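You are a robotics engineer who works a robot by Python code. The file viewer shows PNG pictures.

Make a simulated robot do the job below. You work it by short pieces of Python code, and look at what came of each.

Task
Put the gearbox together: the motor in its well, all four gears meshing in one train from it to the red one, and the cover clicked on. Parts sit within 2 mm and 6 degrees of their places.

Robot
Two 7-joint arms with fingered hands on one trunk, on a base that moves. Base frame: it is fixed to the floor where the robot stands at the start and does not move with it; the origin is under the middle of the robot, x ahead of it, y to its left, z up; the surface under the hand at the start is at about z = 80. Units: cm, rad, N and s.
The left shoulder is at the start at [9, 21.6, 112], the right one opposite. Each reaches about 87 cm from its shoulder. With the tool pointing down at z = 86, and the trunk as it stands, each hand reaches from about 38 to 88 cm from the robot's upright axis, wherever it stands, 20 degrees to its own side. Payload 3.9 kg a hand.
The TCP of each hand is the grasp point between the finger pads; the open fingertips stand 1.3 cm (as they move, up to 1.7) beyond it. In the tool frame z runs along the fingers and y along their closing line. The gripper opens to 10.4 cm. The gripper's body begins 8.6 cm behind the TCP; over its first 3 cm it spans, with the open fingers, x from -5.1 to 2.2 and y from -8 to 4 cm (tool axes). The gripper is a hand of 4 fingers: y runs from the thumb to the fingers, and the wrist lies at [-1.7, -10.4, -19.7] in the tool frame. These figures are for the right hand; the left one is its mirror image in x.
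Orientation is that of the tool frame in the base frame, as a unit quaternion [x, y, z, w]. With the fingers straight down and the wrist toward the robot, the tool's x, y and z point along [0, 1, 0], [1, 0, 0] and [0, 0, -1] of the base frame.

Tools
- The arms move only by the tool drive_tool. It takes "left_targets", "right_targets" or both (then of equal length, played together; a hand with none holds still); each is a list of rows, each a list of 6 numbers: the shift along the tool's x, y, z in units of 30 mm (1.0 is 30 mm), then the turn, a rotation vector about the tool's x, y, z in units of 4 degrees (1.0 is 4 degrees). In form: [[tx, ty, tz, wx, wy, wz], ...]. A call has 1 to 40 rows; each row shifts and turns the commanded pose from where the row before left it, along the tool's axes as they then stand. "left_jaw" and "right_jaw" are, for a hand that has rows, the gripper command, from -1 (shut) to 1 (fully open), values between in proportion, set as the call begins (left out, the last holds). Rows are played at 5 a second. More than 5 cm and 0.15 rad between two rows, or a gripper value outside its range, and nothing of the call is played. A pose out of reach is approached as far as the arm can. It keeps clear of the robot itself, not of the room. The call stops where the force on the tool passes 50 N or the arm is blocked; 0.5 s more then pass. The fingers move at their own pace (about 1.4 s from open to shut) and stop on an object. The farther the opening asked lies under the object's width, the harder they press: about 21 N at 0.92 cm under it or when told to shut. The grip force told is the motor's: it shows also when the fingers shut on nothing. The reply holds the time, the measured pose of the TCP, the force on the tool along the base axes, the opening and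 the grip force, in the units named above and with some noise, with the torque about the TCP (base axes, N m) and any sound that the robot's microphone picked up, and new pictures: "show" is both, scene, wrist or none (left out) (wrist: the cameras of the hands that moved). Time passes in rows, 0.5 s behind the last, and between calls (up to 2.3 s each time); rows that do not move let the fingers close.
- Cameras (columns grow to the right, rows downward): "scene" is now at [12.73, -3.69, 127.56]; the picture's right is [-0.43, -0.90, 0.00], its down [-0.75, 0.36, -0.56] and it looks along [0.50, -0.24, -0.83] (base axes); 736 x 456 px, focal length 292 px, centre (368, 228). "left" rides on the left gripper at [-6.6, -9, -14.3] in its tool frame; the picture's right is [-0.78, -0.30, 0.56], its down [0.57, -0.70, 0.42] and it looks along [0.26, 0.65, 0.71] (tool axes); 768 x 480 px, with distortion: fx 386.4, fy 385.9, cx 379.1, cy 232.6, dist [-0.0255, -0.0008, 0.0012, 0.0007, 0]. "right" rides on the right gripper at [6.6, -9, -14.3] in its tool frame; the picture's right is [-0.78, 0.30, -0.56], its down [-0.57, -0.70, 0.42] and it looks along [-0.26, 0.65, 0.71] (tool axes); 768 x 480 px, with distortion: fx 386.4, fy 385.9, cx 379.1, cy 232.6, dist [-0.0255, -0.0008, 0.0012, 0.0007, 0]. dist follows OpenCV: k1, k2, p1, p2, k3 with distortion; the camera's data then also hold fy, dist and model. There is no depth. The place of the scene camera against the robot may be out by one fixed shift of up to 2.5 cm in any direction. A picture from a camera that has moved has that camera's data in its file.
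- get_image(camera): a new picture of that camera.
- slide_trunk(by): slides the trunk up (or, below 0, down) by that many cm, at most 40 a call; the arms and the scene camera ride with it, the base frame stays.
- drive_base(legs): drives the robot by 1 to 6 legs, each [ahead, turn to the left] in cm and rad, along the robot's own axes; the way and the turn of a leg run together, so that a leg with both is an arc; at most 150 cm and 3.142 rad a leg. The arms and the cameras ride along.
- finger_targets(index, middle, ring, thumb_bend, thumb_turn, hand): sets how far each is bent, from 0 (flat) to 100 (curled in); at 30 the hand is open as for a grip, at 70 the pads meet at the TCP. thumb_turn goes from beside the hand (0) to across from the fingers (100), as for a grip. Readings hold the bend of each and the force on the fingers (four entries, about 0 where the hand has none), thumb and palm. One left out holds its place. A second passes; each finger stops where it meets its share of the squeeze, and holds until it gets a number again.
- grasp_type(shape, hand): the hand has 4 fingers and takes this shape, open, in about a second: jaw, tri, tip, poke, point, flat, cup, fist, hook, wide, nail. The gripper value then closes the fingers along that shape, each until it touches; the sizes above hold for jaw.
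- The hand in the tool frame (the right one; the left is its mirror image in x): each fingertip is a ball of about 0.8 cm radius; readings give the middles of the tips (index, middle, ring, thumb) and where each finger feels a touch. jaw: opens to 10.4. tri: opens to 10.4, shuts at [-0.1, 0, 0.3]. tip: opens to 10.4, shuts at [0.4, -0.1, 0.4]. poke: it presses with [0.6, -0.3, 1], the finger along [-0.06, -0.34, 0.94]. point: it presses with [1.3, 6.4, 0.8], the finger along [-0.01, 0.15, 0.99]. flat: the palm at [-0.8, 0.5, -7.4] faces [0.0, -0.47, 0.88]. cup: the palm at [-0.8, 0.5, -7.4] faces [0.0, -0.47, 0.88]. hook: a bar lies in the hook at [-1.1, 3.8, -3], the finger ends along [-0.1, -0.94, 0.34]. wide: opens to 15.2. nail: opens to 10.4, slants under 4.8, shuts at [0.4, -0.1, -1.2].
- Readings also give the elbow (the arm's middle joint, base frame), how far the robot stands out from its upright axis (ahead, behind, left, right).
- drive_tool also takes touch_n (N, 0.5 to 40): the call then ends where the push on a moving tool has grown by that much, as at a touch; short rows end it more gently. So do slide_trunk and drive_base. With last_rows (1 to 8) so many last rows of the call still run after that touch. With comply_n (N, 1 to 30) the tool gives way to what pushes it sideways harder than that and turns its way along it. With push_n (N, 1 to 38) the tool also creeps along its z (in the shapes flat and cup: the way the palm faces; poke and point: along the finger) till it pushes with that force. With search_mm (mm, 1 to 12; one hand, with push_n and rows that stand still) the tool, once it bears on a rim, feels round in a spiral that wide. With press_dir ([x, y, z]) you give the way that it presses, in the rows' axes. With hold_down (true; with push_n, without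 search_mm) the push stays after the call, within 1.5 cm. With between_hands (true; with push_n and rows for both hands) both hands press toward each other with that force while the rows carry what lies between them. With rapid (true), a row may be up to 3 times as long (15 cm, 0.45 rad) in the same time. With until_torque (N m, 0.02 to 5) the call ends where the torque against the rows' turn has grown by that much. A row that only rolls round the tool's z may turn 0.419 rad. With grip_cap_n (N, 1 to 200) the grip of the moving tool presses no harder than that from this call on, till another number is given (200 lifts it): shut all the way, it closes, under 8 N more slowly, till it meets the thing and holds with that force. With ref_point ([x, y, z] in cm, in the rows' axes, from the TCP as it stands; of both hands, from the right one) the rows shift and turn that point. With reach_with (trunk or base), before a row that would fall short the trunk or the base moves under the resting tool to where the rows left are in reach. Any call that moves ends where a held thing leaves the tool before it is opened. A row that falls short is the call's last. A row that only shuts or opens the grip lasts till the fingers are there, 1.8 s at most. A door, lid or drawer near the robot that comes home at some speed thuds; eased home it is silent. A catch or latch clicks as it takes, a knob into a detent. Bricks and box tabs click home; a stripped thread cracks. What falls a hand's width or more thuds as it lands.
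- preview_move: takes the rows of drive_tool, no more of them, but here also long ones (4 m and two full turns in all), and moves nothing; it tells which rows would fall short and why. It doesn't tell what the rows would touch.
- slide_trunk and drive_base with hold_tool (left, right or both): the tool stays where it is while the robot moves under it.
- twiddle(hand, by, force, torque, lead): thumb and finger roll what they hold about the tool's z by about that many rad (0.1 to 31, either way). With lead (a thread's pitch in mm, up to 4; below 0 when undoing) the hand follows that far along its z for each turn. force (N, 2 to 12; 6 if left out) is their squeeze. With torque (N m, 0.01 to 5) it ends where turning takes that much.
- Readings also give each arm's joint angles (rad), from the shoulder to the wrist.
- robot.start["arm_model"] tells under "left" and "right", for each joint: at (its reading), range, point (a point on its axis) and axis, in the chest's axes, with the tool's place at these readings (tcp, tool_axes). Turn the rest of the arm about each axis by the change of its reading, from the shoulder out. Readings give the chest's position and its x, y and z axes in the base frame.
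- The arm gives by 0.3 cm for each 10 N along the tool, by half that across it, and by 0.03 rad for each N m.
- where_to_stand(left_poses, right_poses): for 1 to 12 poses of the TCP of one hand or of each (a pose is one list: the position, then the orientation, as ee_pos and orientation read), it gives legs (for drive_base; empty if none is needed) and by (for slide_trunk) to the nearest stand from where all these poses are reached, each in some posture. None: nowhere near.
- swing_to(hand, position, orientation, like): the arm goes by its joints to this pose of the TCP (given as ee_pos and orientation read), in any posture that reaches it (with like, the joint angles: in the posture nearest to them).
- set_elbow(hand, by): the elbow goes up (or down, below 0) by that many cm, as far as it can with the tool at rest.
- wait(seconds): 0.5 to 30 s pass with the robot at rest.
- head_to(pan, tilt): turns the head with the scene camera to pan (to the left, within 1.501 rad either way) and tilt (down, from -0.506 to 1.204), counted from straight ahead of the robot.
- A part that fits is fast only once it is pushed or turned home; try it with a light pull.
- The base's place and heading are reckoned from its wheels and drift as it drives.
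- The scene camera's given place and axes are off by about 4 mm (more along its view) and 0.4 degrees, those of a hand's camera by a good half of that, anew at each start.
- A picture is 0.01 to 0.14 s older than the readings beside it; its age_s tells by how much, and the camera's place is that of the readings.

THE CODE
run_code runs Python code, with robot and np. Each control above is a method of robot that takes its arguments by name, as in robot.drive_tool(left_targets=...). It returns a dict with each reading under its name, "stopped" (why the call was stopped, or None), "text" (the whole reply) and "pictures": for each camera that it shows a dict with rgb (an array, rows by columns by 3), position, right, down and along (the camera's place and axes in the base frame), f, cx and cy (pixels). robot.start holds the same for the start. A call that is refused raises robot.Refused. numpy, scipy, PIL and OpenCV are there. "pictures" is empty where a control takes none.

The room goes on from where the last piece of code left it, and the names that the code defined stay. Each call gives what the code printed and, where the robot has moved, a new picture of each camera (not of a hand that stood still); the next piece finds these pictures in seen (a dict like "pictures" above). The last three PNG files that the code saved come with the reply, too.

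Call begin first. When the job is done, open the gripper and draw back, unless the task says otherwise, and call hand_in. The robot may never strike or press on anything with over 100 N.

Request:
begin()

```text
The code runs in /workdir/runs/start0.
time_s: 0.0
left_ee_pos: [60.54, 4.55, 113.7]
left_orientation: [0.707, 0.707, 0.0, 0.0]
left_wrist_force: [-0.8, -0.7, -0.3]
left_ft_torque: [0.0, 0.02, 0.02]
left_gripper_width: 10.37
left_grasp_force: 0.1
left_shape: jaw
left_bend: [30.0, 30.0, 30.0, 30.0, 98.0]
left_finger forces: [0.0, 0.0, 0.0, 0.0, 0.0, 0.1]
left_fingertips: [[-1.29, 5.92, 0.31], [1.07, 5.97, 0.41], [3.52, 6.0, 0.09], [0.05, -6.08, 0.13]]
left_joint angles: [1.751, 0.925, -1.051, 1.408, -1.806, 1.562, -2.295]
left_elbow: [33.37, 33.9, 122.27]
right_ee_pos: [52.15, -32.87, 114.39]
right_orientation: [0.707, 0.707, 0.001, 0.001]
right_wrist_force: [0.2, 0.3, 0.5]
right_ft_torque: [0.0, 0.0, 0.02]
right_gripper_width: 10.4
right_grasp_force: 0.2
right_shape: jaw
right_bend: [30.0, 30.0, 30.0, 30.0, 98.0]
right_finger forces: [0.0, 0.1, 0.0, 0.0, 0.0, 0.1]
right_fingertips: [[1.24, 5.9, 0.3], [-1.09, 6.04, 0.32], [-3.53, 5.88, -0.01], [-0.04, -6.02, 0.04]]
right_joint angles: [0.909, 1.751, -0.323, 2.075, 1.635, -1.436, 0.709]
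right_elbow: [13.84, -49.38, 118.51]
trunk travel left (down, up): [-55.0, 39.0]
robot x, y, heading: [0.01, 0.38, -0.003]
stands out: [68.2, 23.5, 41.3, 56.8]
chest position: [0.0, 0.05, 109.66]
chest axes: [[1.0, 0.0, -0.0002], [0.0, 1.0, 0.0001], [0.0002, -0.0001, 1.0]]
head pan, tilt: [-0.445, 0.981]
at 0 s; pictures: scene, right, left
```

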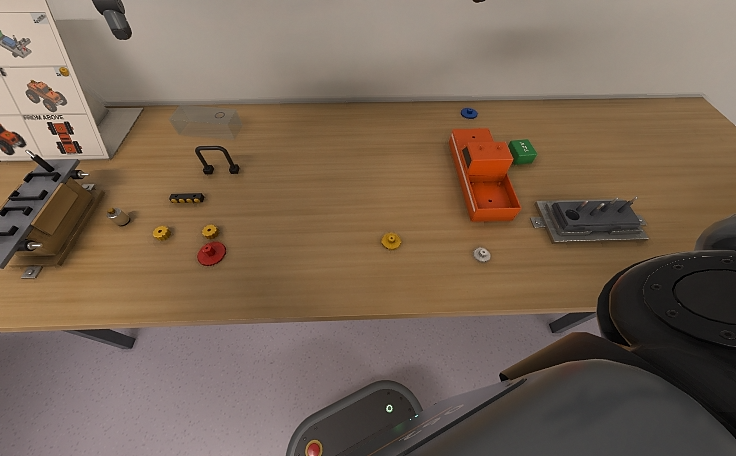

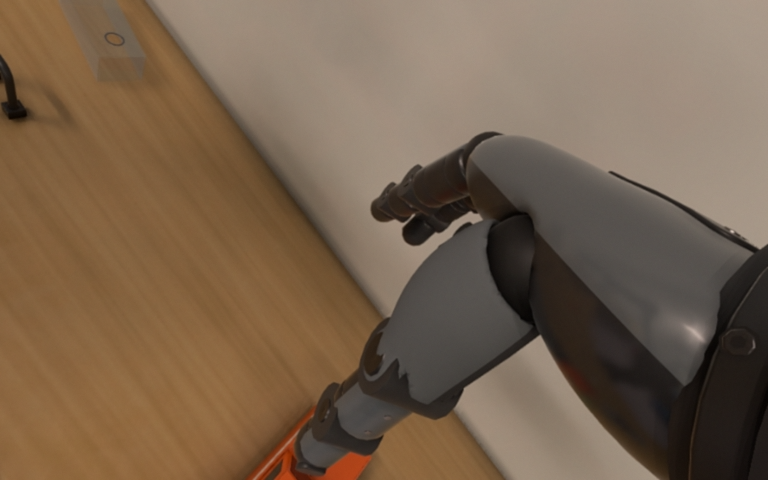

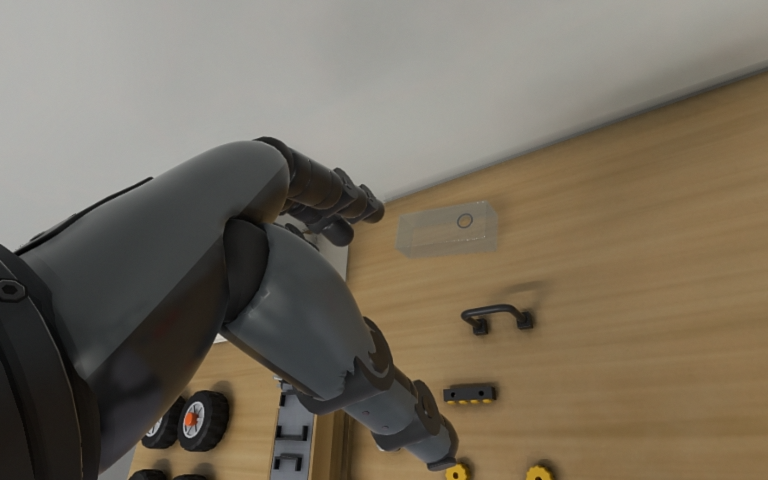

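```python
import numpy as np, cv2, json
from PIL import Image
s=robot.start
print([k for k in s.keys()])
print(s['arm_model'])
for k,p in s['pictures'].items():
    print(k,{a:b for a,b in p.items() if a!='rgb'})
def save(p,name,scale=1,crop=None):
    im=p['rgb'] if isinstance(p,dict) else p
    if crop is not None:
        x0,y0,x1,y1=crop; im=im[y0:y1,x0:x1]
    if scale!=1: im=cv2.resize(im,None,fx=scale,fy=scale,interpolation=cv2.INTER_CUBIC)
    Image.fromarray(im).save(name)
save(s['pictures']['scene'],'a.png',2)
r=robot.head_to(pan=0.2,tilt=0.8)
save(r['pictures']['scene'],'b.png',2)
r=robot.head_to(pan=-0.9,tilt=0.9)
save(r['pictures']['scene'],'c.png',2)
print(r['text'])
```

```text
['stopped', 'text', 'time_s', 'left_ee_pos', 'left_orientation', 'left_wrist_force', 'left_ft_torque', 'left_gripper_width', 'left_grasp_force', 'left_shape', 'left_bend', 'left_finger forces', 'left_fingertips', 'left_joint angles', 'left_elbow', 'right_ee_pos', 'right_orientation', 'right_wrist_force', 'right_ft_torque', 'right_gripper_width', 'right_grasp_force', 'right_shape', 'right_bend', 'right_finger forces', 'right_fingertips', 'right_joint angles', 'right_elbow', 'trunk travel left (down, up)', 'robot x, y, heading', 'stands out', 'chest position', 'chest axes', 'head pan, tilt', 'pictures', 'arm_model']
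{'left': {'at': [1.75074, 0.92485, -1.05121, 1.40813, -1.80572, 1.56172, -2.29493], 'range': [[-1.15192, 2.96706], [-0.40143, 2.56563], [-2.56563, 2.56563], [0.03491, 2.51327], [-2.86234, 2.86234], [-2.00713, 2.00713], [-3.00197, 3.00197]], 'point': [[6.98, 15.36, 0.01], [9.0, 21.6, 2.32], [15.92, 26.08, 5.02], [33.3, 34.01, 12.36], [41.27, 27.76, 17.38], [49.97, 6.32, 23.68], [53.28, 6.32, 19.29]], 'axis': [[0.0001, -0.9554, -0.2954], [-0.1792, -0.2907, 0.9399], [-0.7979, -0.516, -0.3117], [0.4413, -0.1478, -0.8851], [-0.5344, 0.7491, -0.3916], [0.5983, 0.6625, 0.4507], [-0.6018, 0.0002, 0.7986]], 'slides': [False, False, False, False, False, False, False], 'tcp': [60.42, 4.64, 4.03], 'tool_axes': [[0.0001, 1.0, -0.0001], [1.0, -0.0001, 0.0], [0.0, -0.0001, -1.0]]}, 'right': {'at': [0.90984, 1.75039, -0.32358, 2.07572, 1.63555, -1.43623, 0.70878], 'range': [[-1.15192, 2.96706], [-0.40143, 2.56563], [-2.56563, 2.56563], [0.03491, 2.51327], [-2.86234, 2.86234], [-2.00713, 2.00713], [-3.00197, 3.00197]], 'point': [[6.98, -15.34, 0.01], [8.6, -22.06, 0.77], [9.42, -30.48, 2.7], [13.82, -49.52, 8.76], [22.7, -44.73, 13.87], [41.69, -34.46, 24.3], [45.0, -34.46, 19.91]], 'axis': [[-0.0001, -0.9553, 0.2956], [-0.6138, -0.2333, -0.7542], [0.0948, -0.9702, 0.223], [-0.5479, 0.1362, 0.8254], [0.6816, 0.6447, 0.346], [0.5194, -0.7594, 0.3918], [0.6021, -0.0001, -0.7984]], 'slides': [False, False, False, False, False, False, False], 'tcp': [52.14, -32.78, 4.65], 'tool_axes': [[0.0004, 1.0, 0.0002], [1.0, -0.0004, 0.0004], [0.0004, 0.0002, -1.0]]}}
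scene {'position': array([ 12.73,  -3.69, 127.56]), 'right': array([-0.4307, -0.9025,  0.    ]), 'down': array([-0.7503,  0.358 , -0.5557]), 'along': array([ 0.5016, -0.2393, -0.8314]), 'f': 292.0, 'cx': 368.0, 'cy': 228.0, 'age_s': 0.04}
right {'position': array([ 43.22, -26.15, 128.51]), 'right': array([ 0.2966, -0.7759,  0.5568]), 'down': array([-0.7012, -0.5727, -0.4246]), 'along': array([ 0.6483, -0.2645, -0.714 ]), 'f': 386.4, 'cx': 379.1, 'cy': 232.6, 'fy': 385.9, 'dist': array([-0.0255, -0.0008,  0.0012,  0.0007,  0.    ]), 'model': 'radial', 'age_s': 0.022}
left {'position': array([ 51.32,  -2.25, 128.25]), 'right': array([-0.2972, -0.7755, -0.5569]), 'down': array([-0.7023,  0.5728, -0.4228]), 'along': array([ 0.6469,  0.2655, -0.7149]), 'f': 386.4, 'cx': 379.1, 'cy': 232.6, 'fy': 385.9, 'dist': array([-0.0255, -0.0008,  0.0012,  0.0007,  0.    ]), 'model': 'radial', 'age_s': 0.034}
time_s: 3.2
left_ee_pos: [60.54, 4.55, 113.7]
left_orientation: [0.707, 0.707, 0.0, 0.0]
left_wrist_force: [0.4, -0.4, -0.2]
left_ft_torque: [-0.03, 0.0, 0.0]
left_gripper_width: 10.37
left_grasp_force: 0.2
left_shape: jaw
left_bend: [30.0, 30.0, 30.0, 30.0, 98.0]
left_finger forces: [0.1, 0.1, 0.0, 0.1, 0.1, 0.1]
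left_fingertips: [[-1.29, 5.92, 0.31], [1.07, 5.97, 0.41], [3.52, 6.0, 0.09], [0.05, -6.08, 0.13]]
left_joint angles: [1.751, 0.925, -1.051, 1.408, -1.806, 1.562, -2.295]
left_elbow: [33.37, 33.9, 122.27]
right_ee_pos: [52.15, -32.87, 114.4]
right_orientation: [0.707, 0.707, 0.001, 0.001]
right_wrist_force: [0.3, 0.0, 0.1]
right_ft_torque: [-0.01, -0.01, -0.01]
right_gripper_width: 10.4
right_grasp_force: 0.1
right_shape: jaw
right_bend: [30.0, 30.0, 30.0, 30.0, 98.0]
right_finger forces: [0.0, 0.0, 0.0, 0.1, 0.0, 0.1]
right_fingertips: [[1.24, 5.9, 0.3], [-1.09, 6.04, 0.32], [-3.53, 5.88, -0.01], [-0.04, -6.02, 0.04]]
right_joint angles: [0.909, 1.751, -0.323, 2.075, 1.635, -1.436, 0.709]
right_elbow: [13.84, -49.38, 118.51]
trunk travel left (down, up): [-55.0, 39.0]
robot x, y, heading: [0.01, 0.38, -0.003]
stands out: [68.2, 23.5, 41.3, 56.8]
chest position: [0.0, 0.05, 109.66]
chest axes: [[1.0, 0.0, -0.0002], [0.0, 1.0, 0.0001], [0.0002, -0.0001, 1.0]]
head pan, tilt: [-0.901, 0.901]
at 3 s; pictures: scene, a.png, b.png, c.png
```

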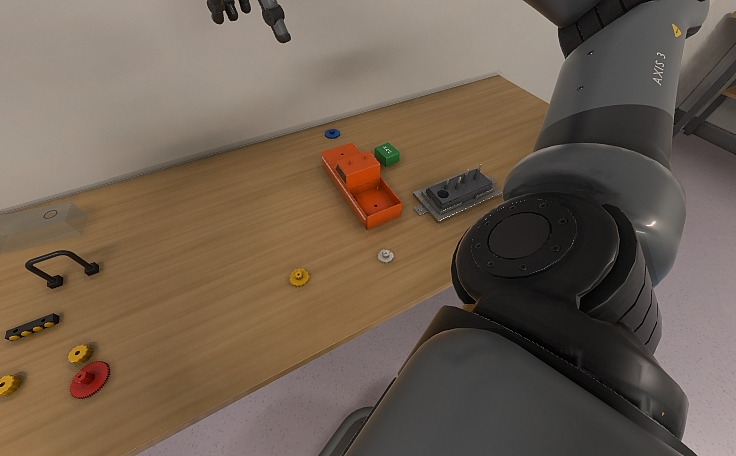

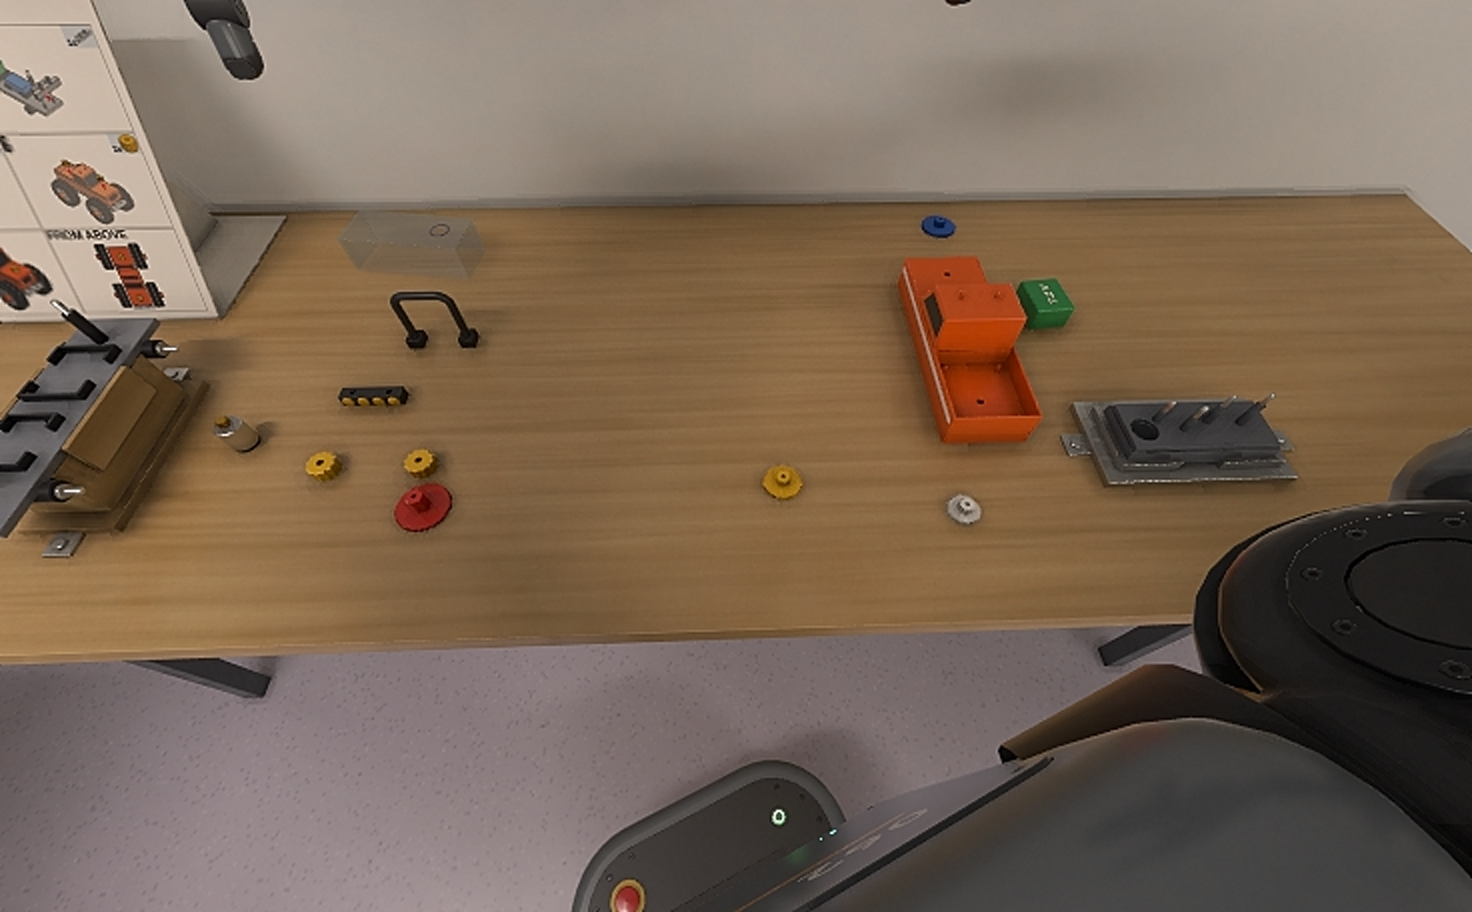

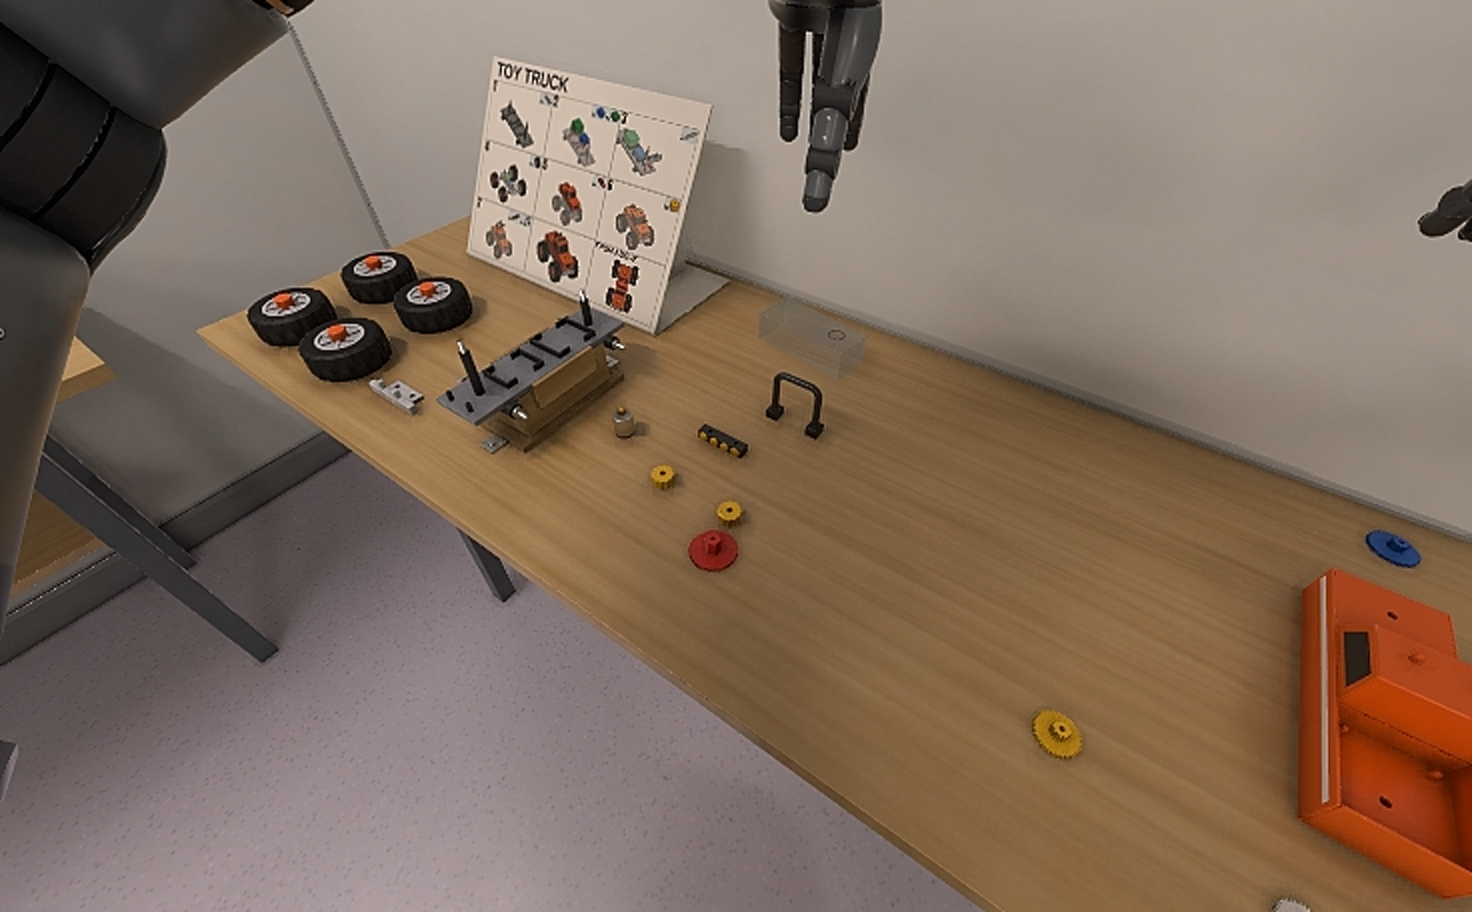

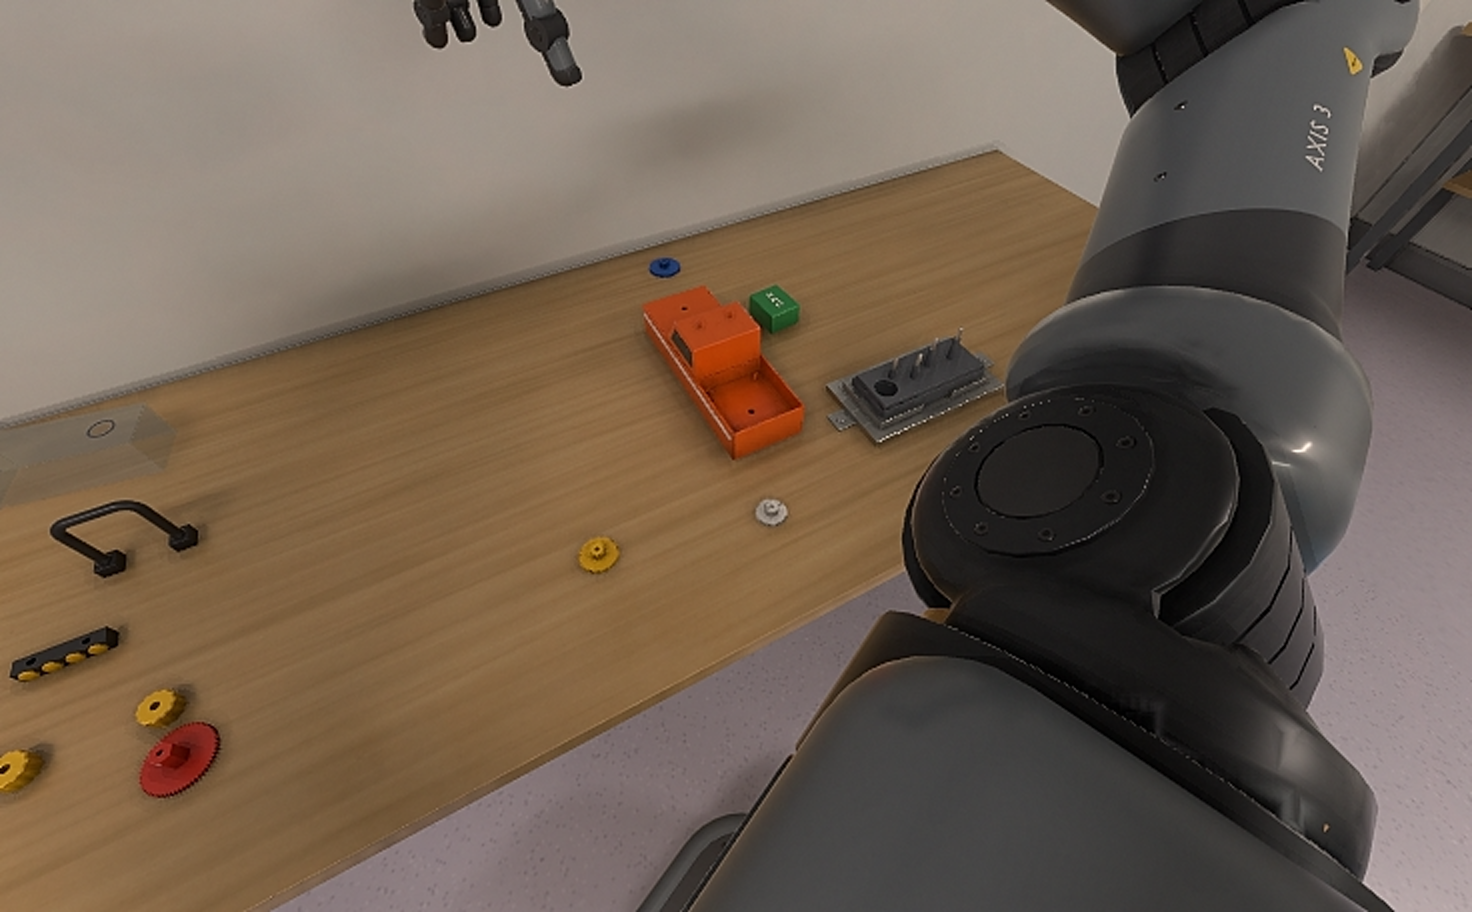

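```python
from scipy.spatial.transform import Rotation as R
def ray(p,u,v):
    f=p['f']; fy=p.get('fy',f)
    if 'dist' in p:
        K=np.array([[f,0,p['cx']],[0,fy,p['cy']],[0,0,1]])
        xy=cv2.undistortPoints(np.array([[[u,v]]],float),K,np.array(p['dist']))[0,0]
    else: xy=np.array([(u-p['cx'])/f,(v-p['cy'])/fy])
    d=p['right']*xy[0]+p['down']*xy[1]+p['along']
    return np.array(p['position'],float),d/np.linalg.norm(d)
def onz(p,u,v,z):
    o,d=ray(p,u,v); return o+d*(z-o[2])/d[2]
def proj(p,X):
    X=np.atleast_2d(np.array(X,float))-p['position']
    c=np.stack([X@p['right'],X@p['down'],X@p['along']],1)
    x=c[:,0]/c[:,2];y=c[:,1]/c[:,2]
    if 'dist' in p:
        k1,k2,p1,p2,k3=p['dist'];r2=x*x+y*y;g=1+k1*r2+k2*r2*r2+k3*r2**3
        x,y=x*g+2*p1*x*y+p2*(r2+2*x*x), y*g+p1*(r2+2*y*y)+2*p2*x*y
    return np.stack([x*p['f']+p['cx'],y*p.get('fy',p['f'])+p['cy']],1).squeeze()
def tri(obs):
    A=np.zeros((3,3));b=np.zeros(3);rs=[]
    for p,u,v in obs:
        o,d=ray(p,u,v);M=np.eye(3)-np.outer(d,d);A+=M;b+=M@o;rs.append((o,M))
    X=np.linalg.solve(A,b)
    return X,[float(np.linalg.norm(M@(X-o))) for o,M in rs]
np.set_printoptions(precision=3,suppress=True,linewidth=160)
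p0=s['pictures']['scene']
pts=dict(motor=(242,441),red=(423,508),yel=(783,483),white=(964,510),blue=(938,227),well=(1145,445),hx=(1270,440),cover=(412,258),edgeL=(0,660),edgeR=(1190,615),backL=(220,213),backR=(1405,193),truck1=(945,441),truck2=(1033,440),nut1=(323,468),nut2=(421,466))
for k,(u,v) in pts.items(): print(k,onz(p0,u/2,v/2,80))
pl=s['pictures']['left']
print(tri([(p0,439.5/2,230/2),(pl,465,220),(s['pictures']['right'],114,39)]))
print(tri([(p0,421/2,460/2),(pl,540,476)]))
save(p0,'a.png',6,(500,170,680,280))
save(pl,'b.png',6,(380,180,520,280))
```

```text
motor [64.252 26.28  80.   ]
red [48.668 11.227 80.   ]
yel [ 36.715 -20.081  80.   ]
white [ 26.957 -33.782  80.   ]
blue [ 62.874 -57.324  80.   ]
well [ 25.133 -54.562  80.   ]
hx [ 20.208 -66.294  80.   ]
cover [86.322  6.667 80.   ]
edgeL [49.011 43.76  80.   ]
edgeR [ 10.915 -44.51   80.   ]
backL [107.374  28.733  80.   ]
backR [  41.055 -121.077   80.   ]
truck1 [ 34.075 -36.952  80.   ]
truck2 [ 30.393 -44.951  80.   ]
nut1 [57.353 19.237 80.   ]
nut2 [53.512 10.654 80.   ]
(array([82.551,  1.815, 85.134]), [0.13947433382829502, 0.3300089141726665, 0.2194511302151822])
(array([54.205, 10.173, 79.965]), [0.3653226801910506, 0.3653226801910492])
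at 3 s; pictures: a.png, b.png
```

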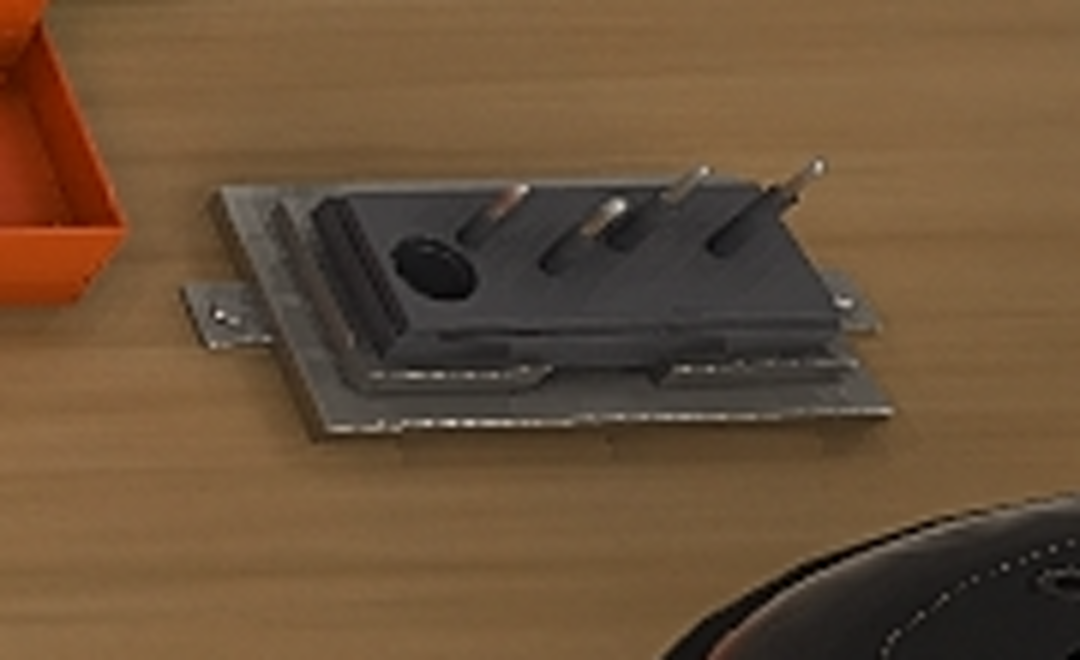

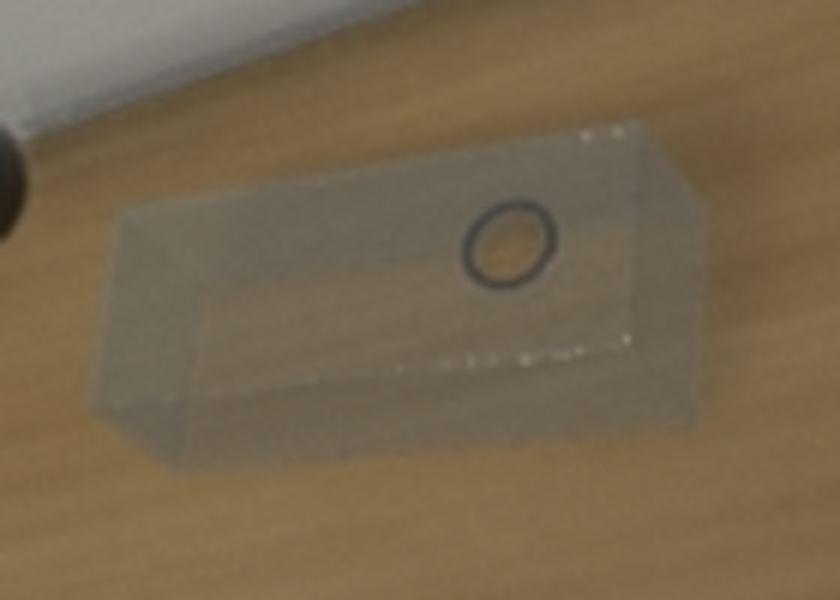

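```python
ims=[]
for pan in (0.5,0.0,-0.6):
    r=robot.head_to(pan=pan,tilt=1.2)
    ims.append(r['pictures']['scene'])
save(np.vstack([p['rgb'] for p in ims]),'a.png')
print([p['position'] for p in ims])
for uv in [(130,348),(553,333)]: print(onz(p0,*uv,0))
```

```text
[array([ 10.75,   3.12, 125.9 ]), array([ 11.55,  -0.01, 125.9 ]), array([ 10.41,  -3.7 , 125.9 ])]
[78.246 73.756  0.   ]
[  7.649 -88.096   0.   ]
at 8 s; pictures: scene, a.png
```

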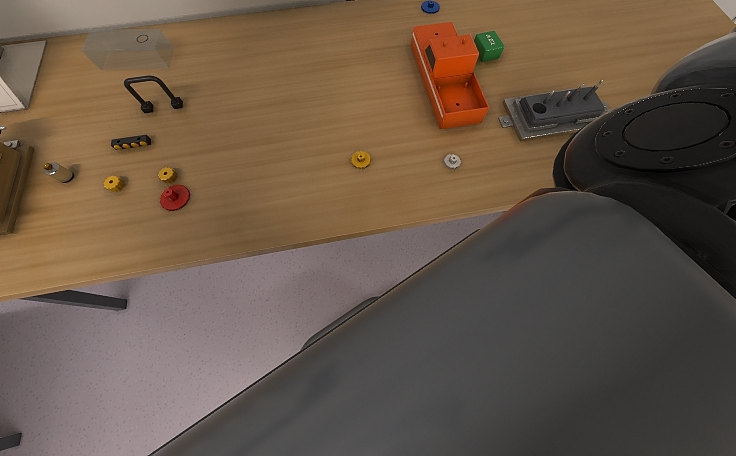

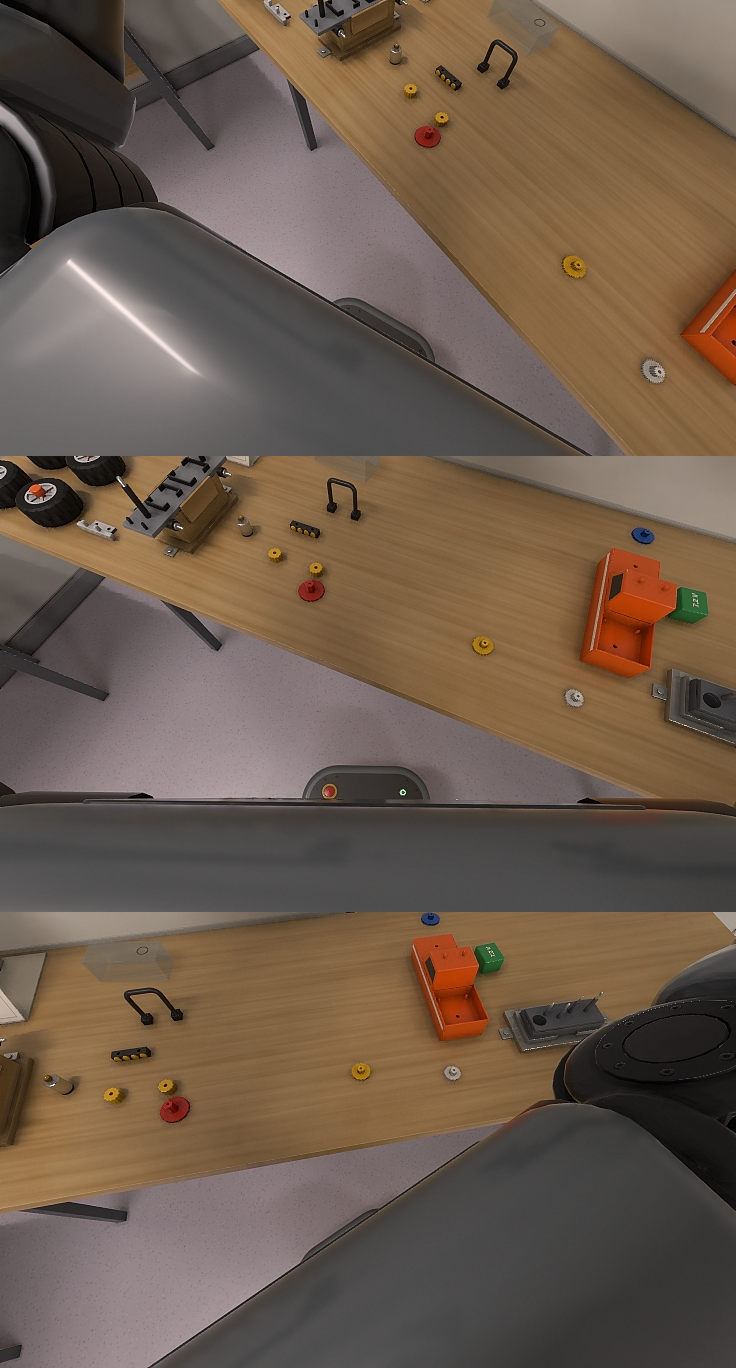

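```python
ST={'r':r}
def upd(r):
    ST['r']=r; return r
def pose(h,r=None):
    r=r or ST['r']
    return np.array(r[h+'_ee_pos'],float),R.from_quat(r[h+'_orientation']).as_matrix()
R0=np.array([[0,1,0],[1,0,0],[0,0,-1.]])
def Rz(a): return R.from_rotvec([0,0,a]).as_matrix()
def Rd(yaw): return Rz(yaw)@R0
def mkrows(p0,Ra,p1,Rb,step=3.0,rstep=0.12,n=None):
    p1=np.array(p1,float)
    rv=R.from_matrix(Ra.T@Rb).as_rotvec()
    if n is None: n=int(max(1,np.ceil(np.linalg.norm(p1-p0)/step),np.ceil(np.linalg.norm(rv)/rstep)))
    rows=[];Rc=Ra.copy();dR=R.from_rotvec(rv/n).as_matrix()
    for i in range(n):
        rows.append(list(map(float,np.r_[Rc.T@((p1-p0)/n)/3.0,np.degrees(rv/n)/4])))
        Rc=Rc@dR
    return rows
def brief(r,h):
    p,Rm=pose(h,r)
    yaw=np.arctan2(Rm[1,1],Rm[0,1])
    print(f"t={r['time_s']} {h} pos={p} yaw={yaw:.3f} z={Rm[:,2]} F={r[h+'_wrist_force']} w={r[h+'_gripper_width']} g={r[h+'_grasp_force']} stop={r['stopped']}")
    ex=[l for l in r['text'].split('\n') if not any(l.startswith(k) for k in ('time_s','left_','right_','trunk travel','robot x','stands out','chest ','head pan'))]
    if ex: print('   ',ex)
def move(h,pos=None,Rm=None,step=3.0,rstep=0.12,n=None,jaw=None,tail=0,quiet=False,**kw):
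    p,Ra=pose(h)
    if pos is None: pos=p
    if Rm is None: Rm=Ra
    rows=mkrows(p,Ra,pos,Rm,step,rstep,n)+[[0.]*6]*tail
    if jaw is not None: kw[h+'_jaw']=jaw
    while rows:
        r=upd(robot.drive_tool(**{h+'_targets':rows[:40]},**kw)); rows=rows[40:]
        if r['stopped']: break
    if not quiet: brief(r,h)
    return r
def preview(h,pos,Rm,step=3.0):
    p,Ra=pose(h)
    r=robot.preview_move(**{h+'_targets':mkrows(p,Ra,pos,Rm,step)[:40]})
    print(r['text'])
def img(c):
    r=robot.get_image(camera=c)
    return r['pictures'][c]
TA=-0.41
preview('left',[58,24,104],Rd(TA))
r=move('left',[58,24,104],Rd(TA))
print(robot.get_image(camera='left').keys())
L1=img('left');save(L1,'a.png',2)
```

```text
left hand would fall short: row 8 (row 8: joint 7 at its end (1 is at the shoulder); short by 1.1 cm and 0.017 rad; another posture of the arm reaches the last pose; with reach_with the robot looks for a place from which the rows are in reach)
left fingertips at the last pose, as now bent (base frame): [[62.8, 20.6, 103.8], [63.8, 22.7, 103.7], [64.8, 24.9, 104.1], [52.4, 26.5, 104.0]]
t=10.1 left pos=[ 57.96  22.99 104.46] yaw=-0.391 z=[-0.001 -0.003 -1.   ] F=[0.6, 0.4, 0.2] w=10.37 g=0.1 stop=None
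    ['left hand out of reach, approached as far as the arm can: row 8 (row 8: joint 7 at its end (1 is at the shoulder); short by 1.1 cm and 0.017 rad)', "left joints allow a turn about the tool's z of: [0.0, -2.967]"]
dict_keys(['stopped', 'text', 'taken', 'pictures'])
at 10 s; pictures: scene, left, a.png
```

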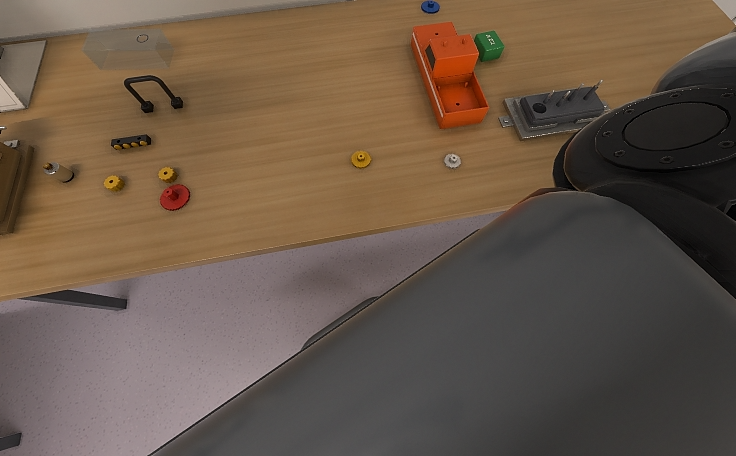

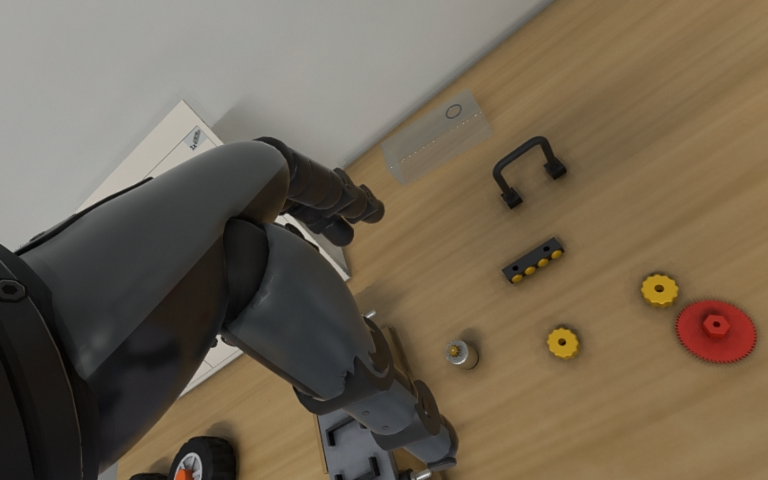

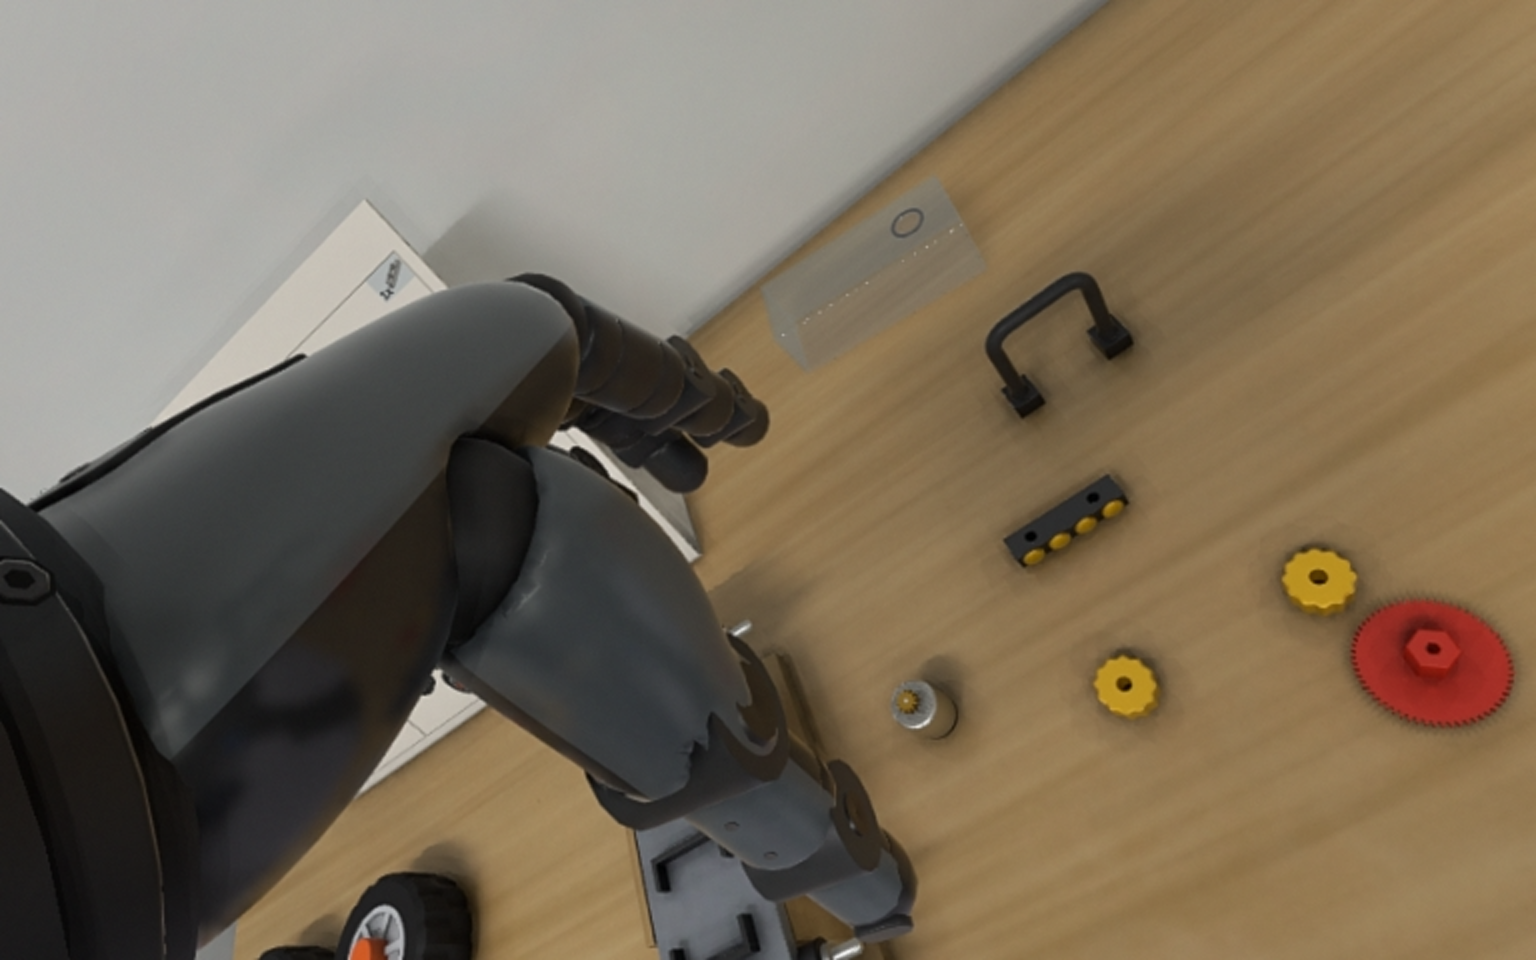

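```python
r=move('left',[56,18,110],Rd(0.0))
r=upd(robot.drive_base(legs=[[0,-0.8]]))
print(r['text'])
r=upd(robot.head_to(pan=-0.15,tilt=0.95))
```

```text
t=11.4 left pos=[ 56.07  17.95 109.98] yaw=0.001 z=[ 0.004  0.001 -1.   ] F=[-0.1, 0.8, 0.3] w=10.37 g=0.0 stop=None
    ["left joints allow a turn about the tool's z of: [0.349, -2.269]"]
time_s: 14.0
left_ee_pos: [52.22, -27.25, 109.97]
left_orientation: [0.924, 0.381, 0.0, 0.001]
left_wrist_force: [-1.4, 0.0, 0.3]
left_ft_torque: [-0.02, 0.0, -0.02]
left_gripper_width: 10.37
left_grasp_force: 0.1
left_shape: jaw
left_bend: [30.0, 30.0, 30.0, 30.0, 98.0]
left_finger forces: [0.1, 0.1, 0.1, 0.0, 0.0, 0.0]
left_fingertips: [[-1.29, 5.92, 0.31], [1.07, 5.97, 0.41], [3.52, 6.0, 0.09], [0.05, -6.08, 0.13]]
left_joint angles: [1.318, 1.29, -0.688, 1.758, -1.806, 1.573, -2.417]
left_elbow: [50.43, 12.34, 115.93]
right_ee_pos: [13.3, -60.06, 114.29]
right_orientation: [0.925, 0.379, 0.0, 0.0]
right_wrist_force: [0.1, 0.5, 0.4]
right_ft_torque: [0.03, 0.03, 0.04]
right_gripper_width: 10.4
right_grasp_force: 0.1
right_shape: jaw
right_bend: [30.0, 30.0, 30.0, 30.0, 98.0]
right_finger forces: [0.0, 0.0, 0.1, 0.0, 0.0, 0.1]
right_fingertips: [[1.24, 5.9, 0.3], [-1.09, 6.04, 0.32], [-3.44, 6.01, 0.0], [-0.04, -6.02, 0.04]]
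right_joint angles: [0.904, 1.756, -0.321, 2.079, 1.639, -1.431, 0.709]
right_elbow: [-25.4, -44.52, 118.71]
trunk travel left (down, up): [-55.0, 39.0]
robot x, y, heading: [0.32, 0.03, -0.796]
stands out: [63.7, 24.2, 52.0, 56.8]
chest position: [0.03, 0.08, 109.67]
chest axes: [[0.7029, -0.7112, -0.0002], [0.7112, 0.7029, -0.0004], [0.0004, 0.0001, 1.0]]
head pan, tilt: [-0.6, 1.201]
at 15 s; pictures: scene, right, left
```

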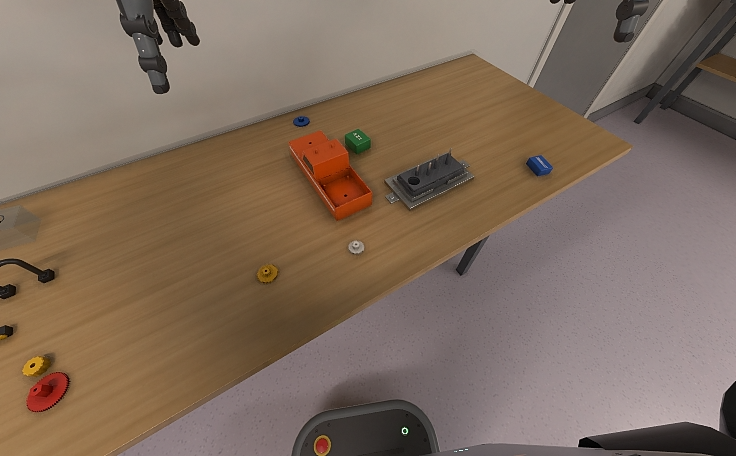

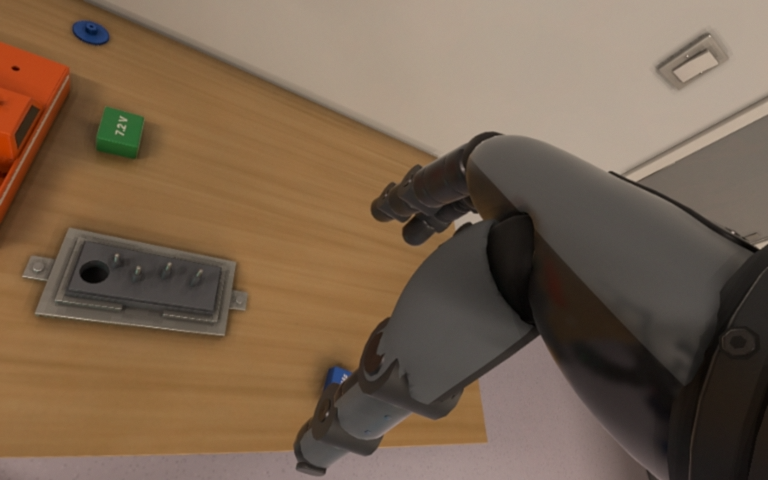

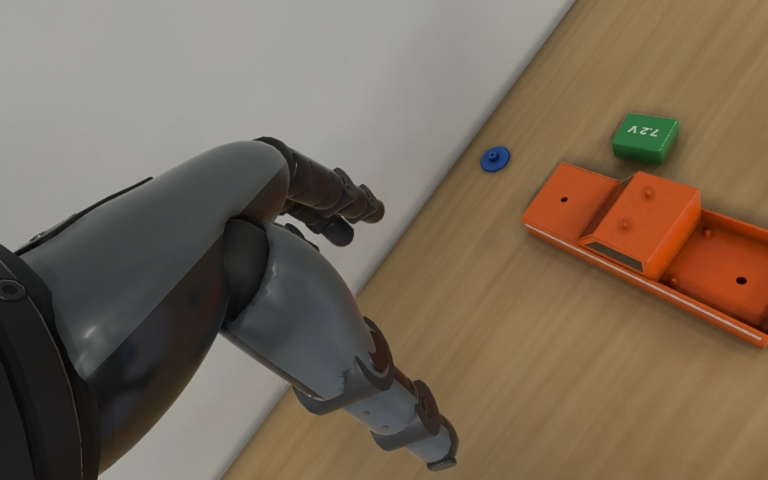

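```python
H0=img('right')
print(onz(H0,94,271,83),onz(H0,196,279,83))
def view(h,target,yaw,dx,dy,z,**kw):
    Rm=Rd(yaw)
    p=np.array([target[0],target[1],0])-Rm[:,0]*dx-Rm[:,1]*dy; p[2]=z
    r=move(h,p,Rm,tail=2,**kw)
    return img(h)
HC=(onz(H0,94,271,83)+onz(H0,196,279,83))/2
H1=view('right',HC,-0.8,9,-1,93)
save(H1,'a.png',2)
print(ST['r']['text'])
```

```text
[ 28.65  -51.649  83.   ] [ 26.04  -61.027  83.   ]
t=17.8 right pos=[ 21.95 -63.55  92.86] yaw=-0.800 z=[-0.002  0.004 -1.   ] F=[-0.7, 0.0, -0.1] w=10.35 g=0.1 stop=None
    ["right joints allow a turn about the tool's z of: [2.793, -3.491]"]
time_s: 17.8
left_ee_pos: [52.22, -27.28, 109.97]
left_orientation: [0.924, 0.381, 0.0, 0.001]
left_wrist_force: [0.2, 0.2, 0.0]
left_mean force: [-0.14, 0.08, -0.2]
left_ft_torque: [0.0, 0.02, 0.0]
left_gripper_width: 10.37
left_grasp_force: 0.0
left_shape: jaw
left_bend: [30.0, 30.0, 30.0, 30.0, 98.0]
left_finger forces: [0.0, 0.0, 0.1, 0.0, 0.0, 0.0]
left_fingertips: [[-1.29, 5.92, 0.31], [1.07, 5.97, 0.41], [3.52, 6.0, 0.09], [0.05, -6.08, 0.13]]
left_joint angles: [1.318, 1.29, -0.688, 1.758, -1.806, 1.573, -2.417]
left_elbow: [50.31, 12.68, 116.19]
right_ee_pos: [21.95, -63.55, 92.86]
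right_orientation: [0.927, 0.376, 0.0, -0.002]
right_wrist_force: [-0.7, 0.0, -0.1]
right_mean force: [0.17, 0.02, -0.23]
right_ft_torque: [0.02, 0.02, -0.05]
right_gripper_width: 10.35
right_grasp_force: 0.1
right_shape: jaw
right_bend: [30.0, 30.0, 30.0, 30.0, 98.0]
right_finger forces: [0.1, 0.0, 0.1, 0.1, 0.0, 0.0]
right_fingertips: [[1.24, 5.9, 0.3], [-1.09, 6.04, 0.32], [-3.44, 6.01, 0.0], [-0.04, -6.02, 0.04]]
right_joint angles: [0.721, 1.386, -0.665, 2.044, 1.035, -1.182, 0.876]
right_elbow: [-20.29, -48.24, 108.07]
right joints allow a turn about the tool's z of: [2.793, -3.491]
trunk travel left (down, up): [-55.0, 39.0]
robot x, y, heading: [0.32, 0.03, -0.796]
stands out: [68.2, 24.2, 52.0, 55.7]
chest position: [0.01, 0.03, 109.67]
chest axes: [[0.7033, -0.7109, -0.0004], [0.7109, 0.7033, 0.0001], [0.0003, -0.0004, 1.0]]
head pan, tilt: [-0.152, 0.949]
at 18 s; pictures: scene, right, a.png
```

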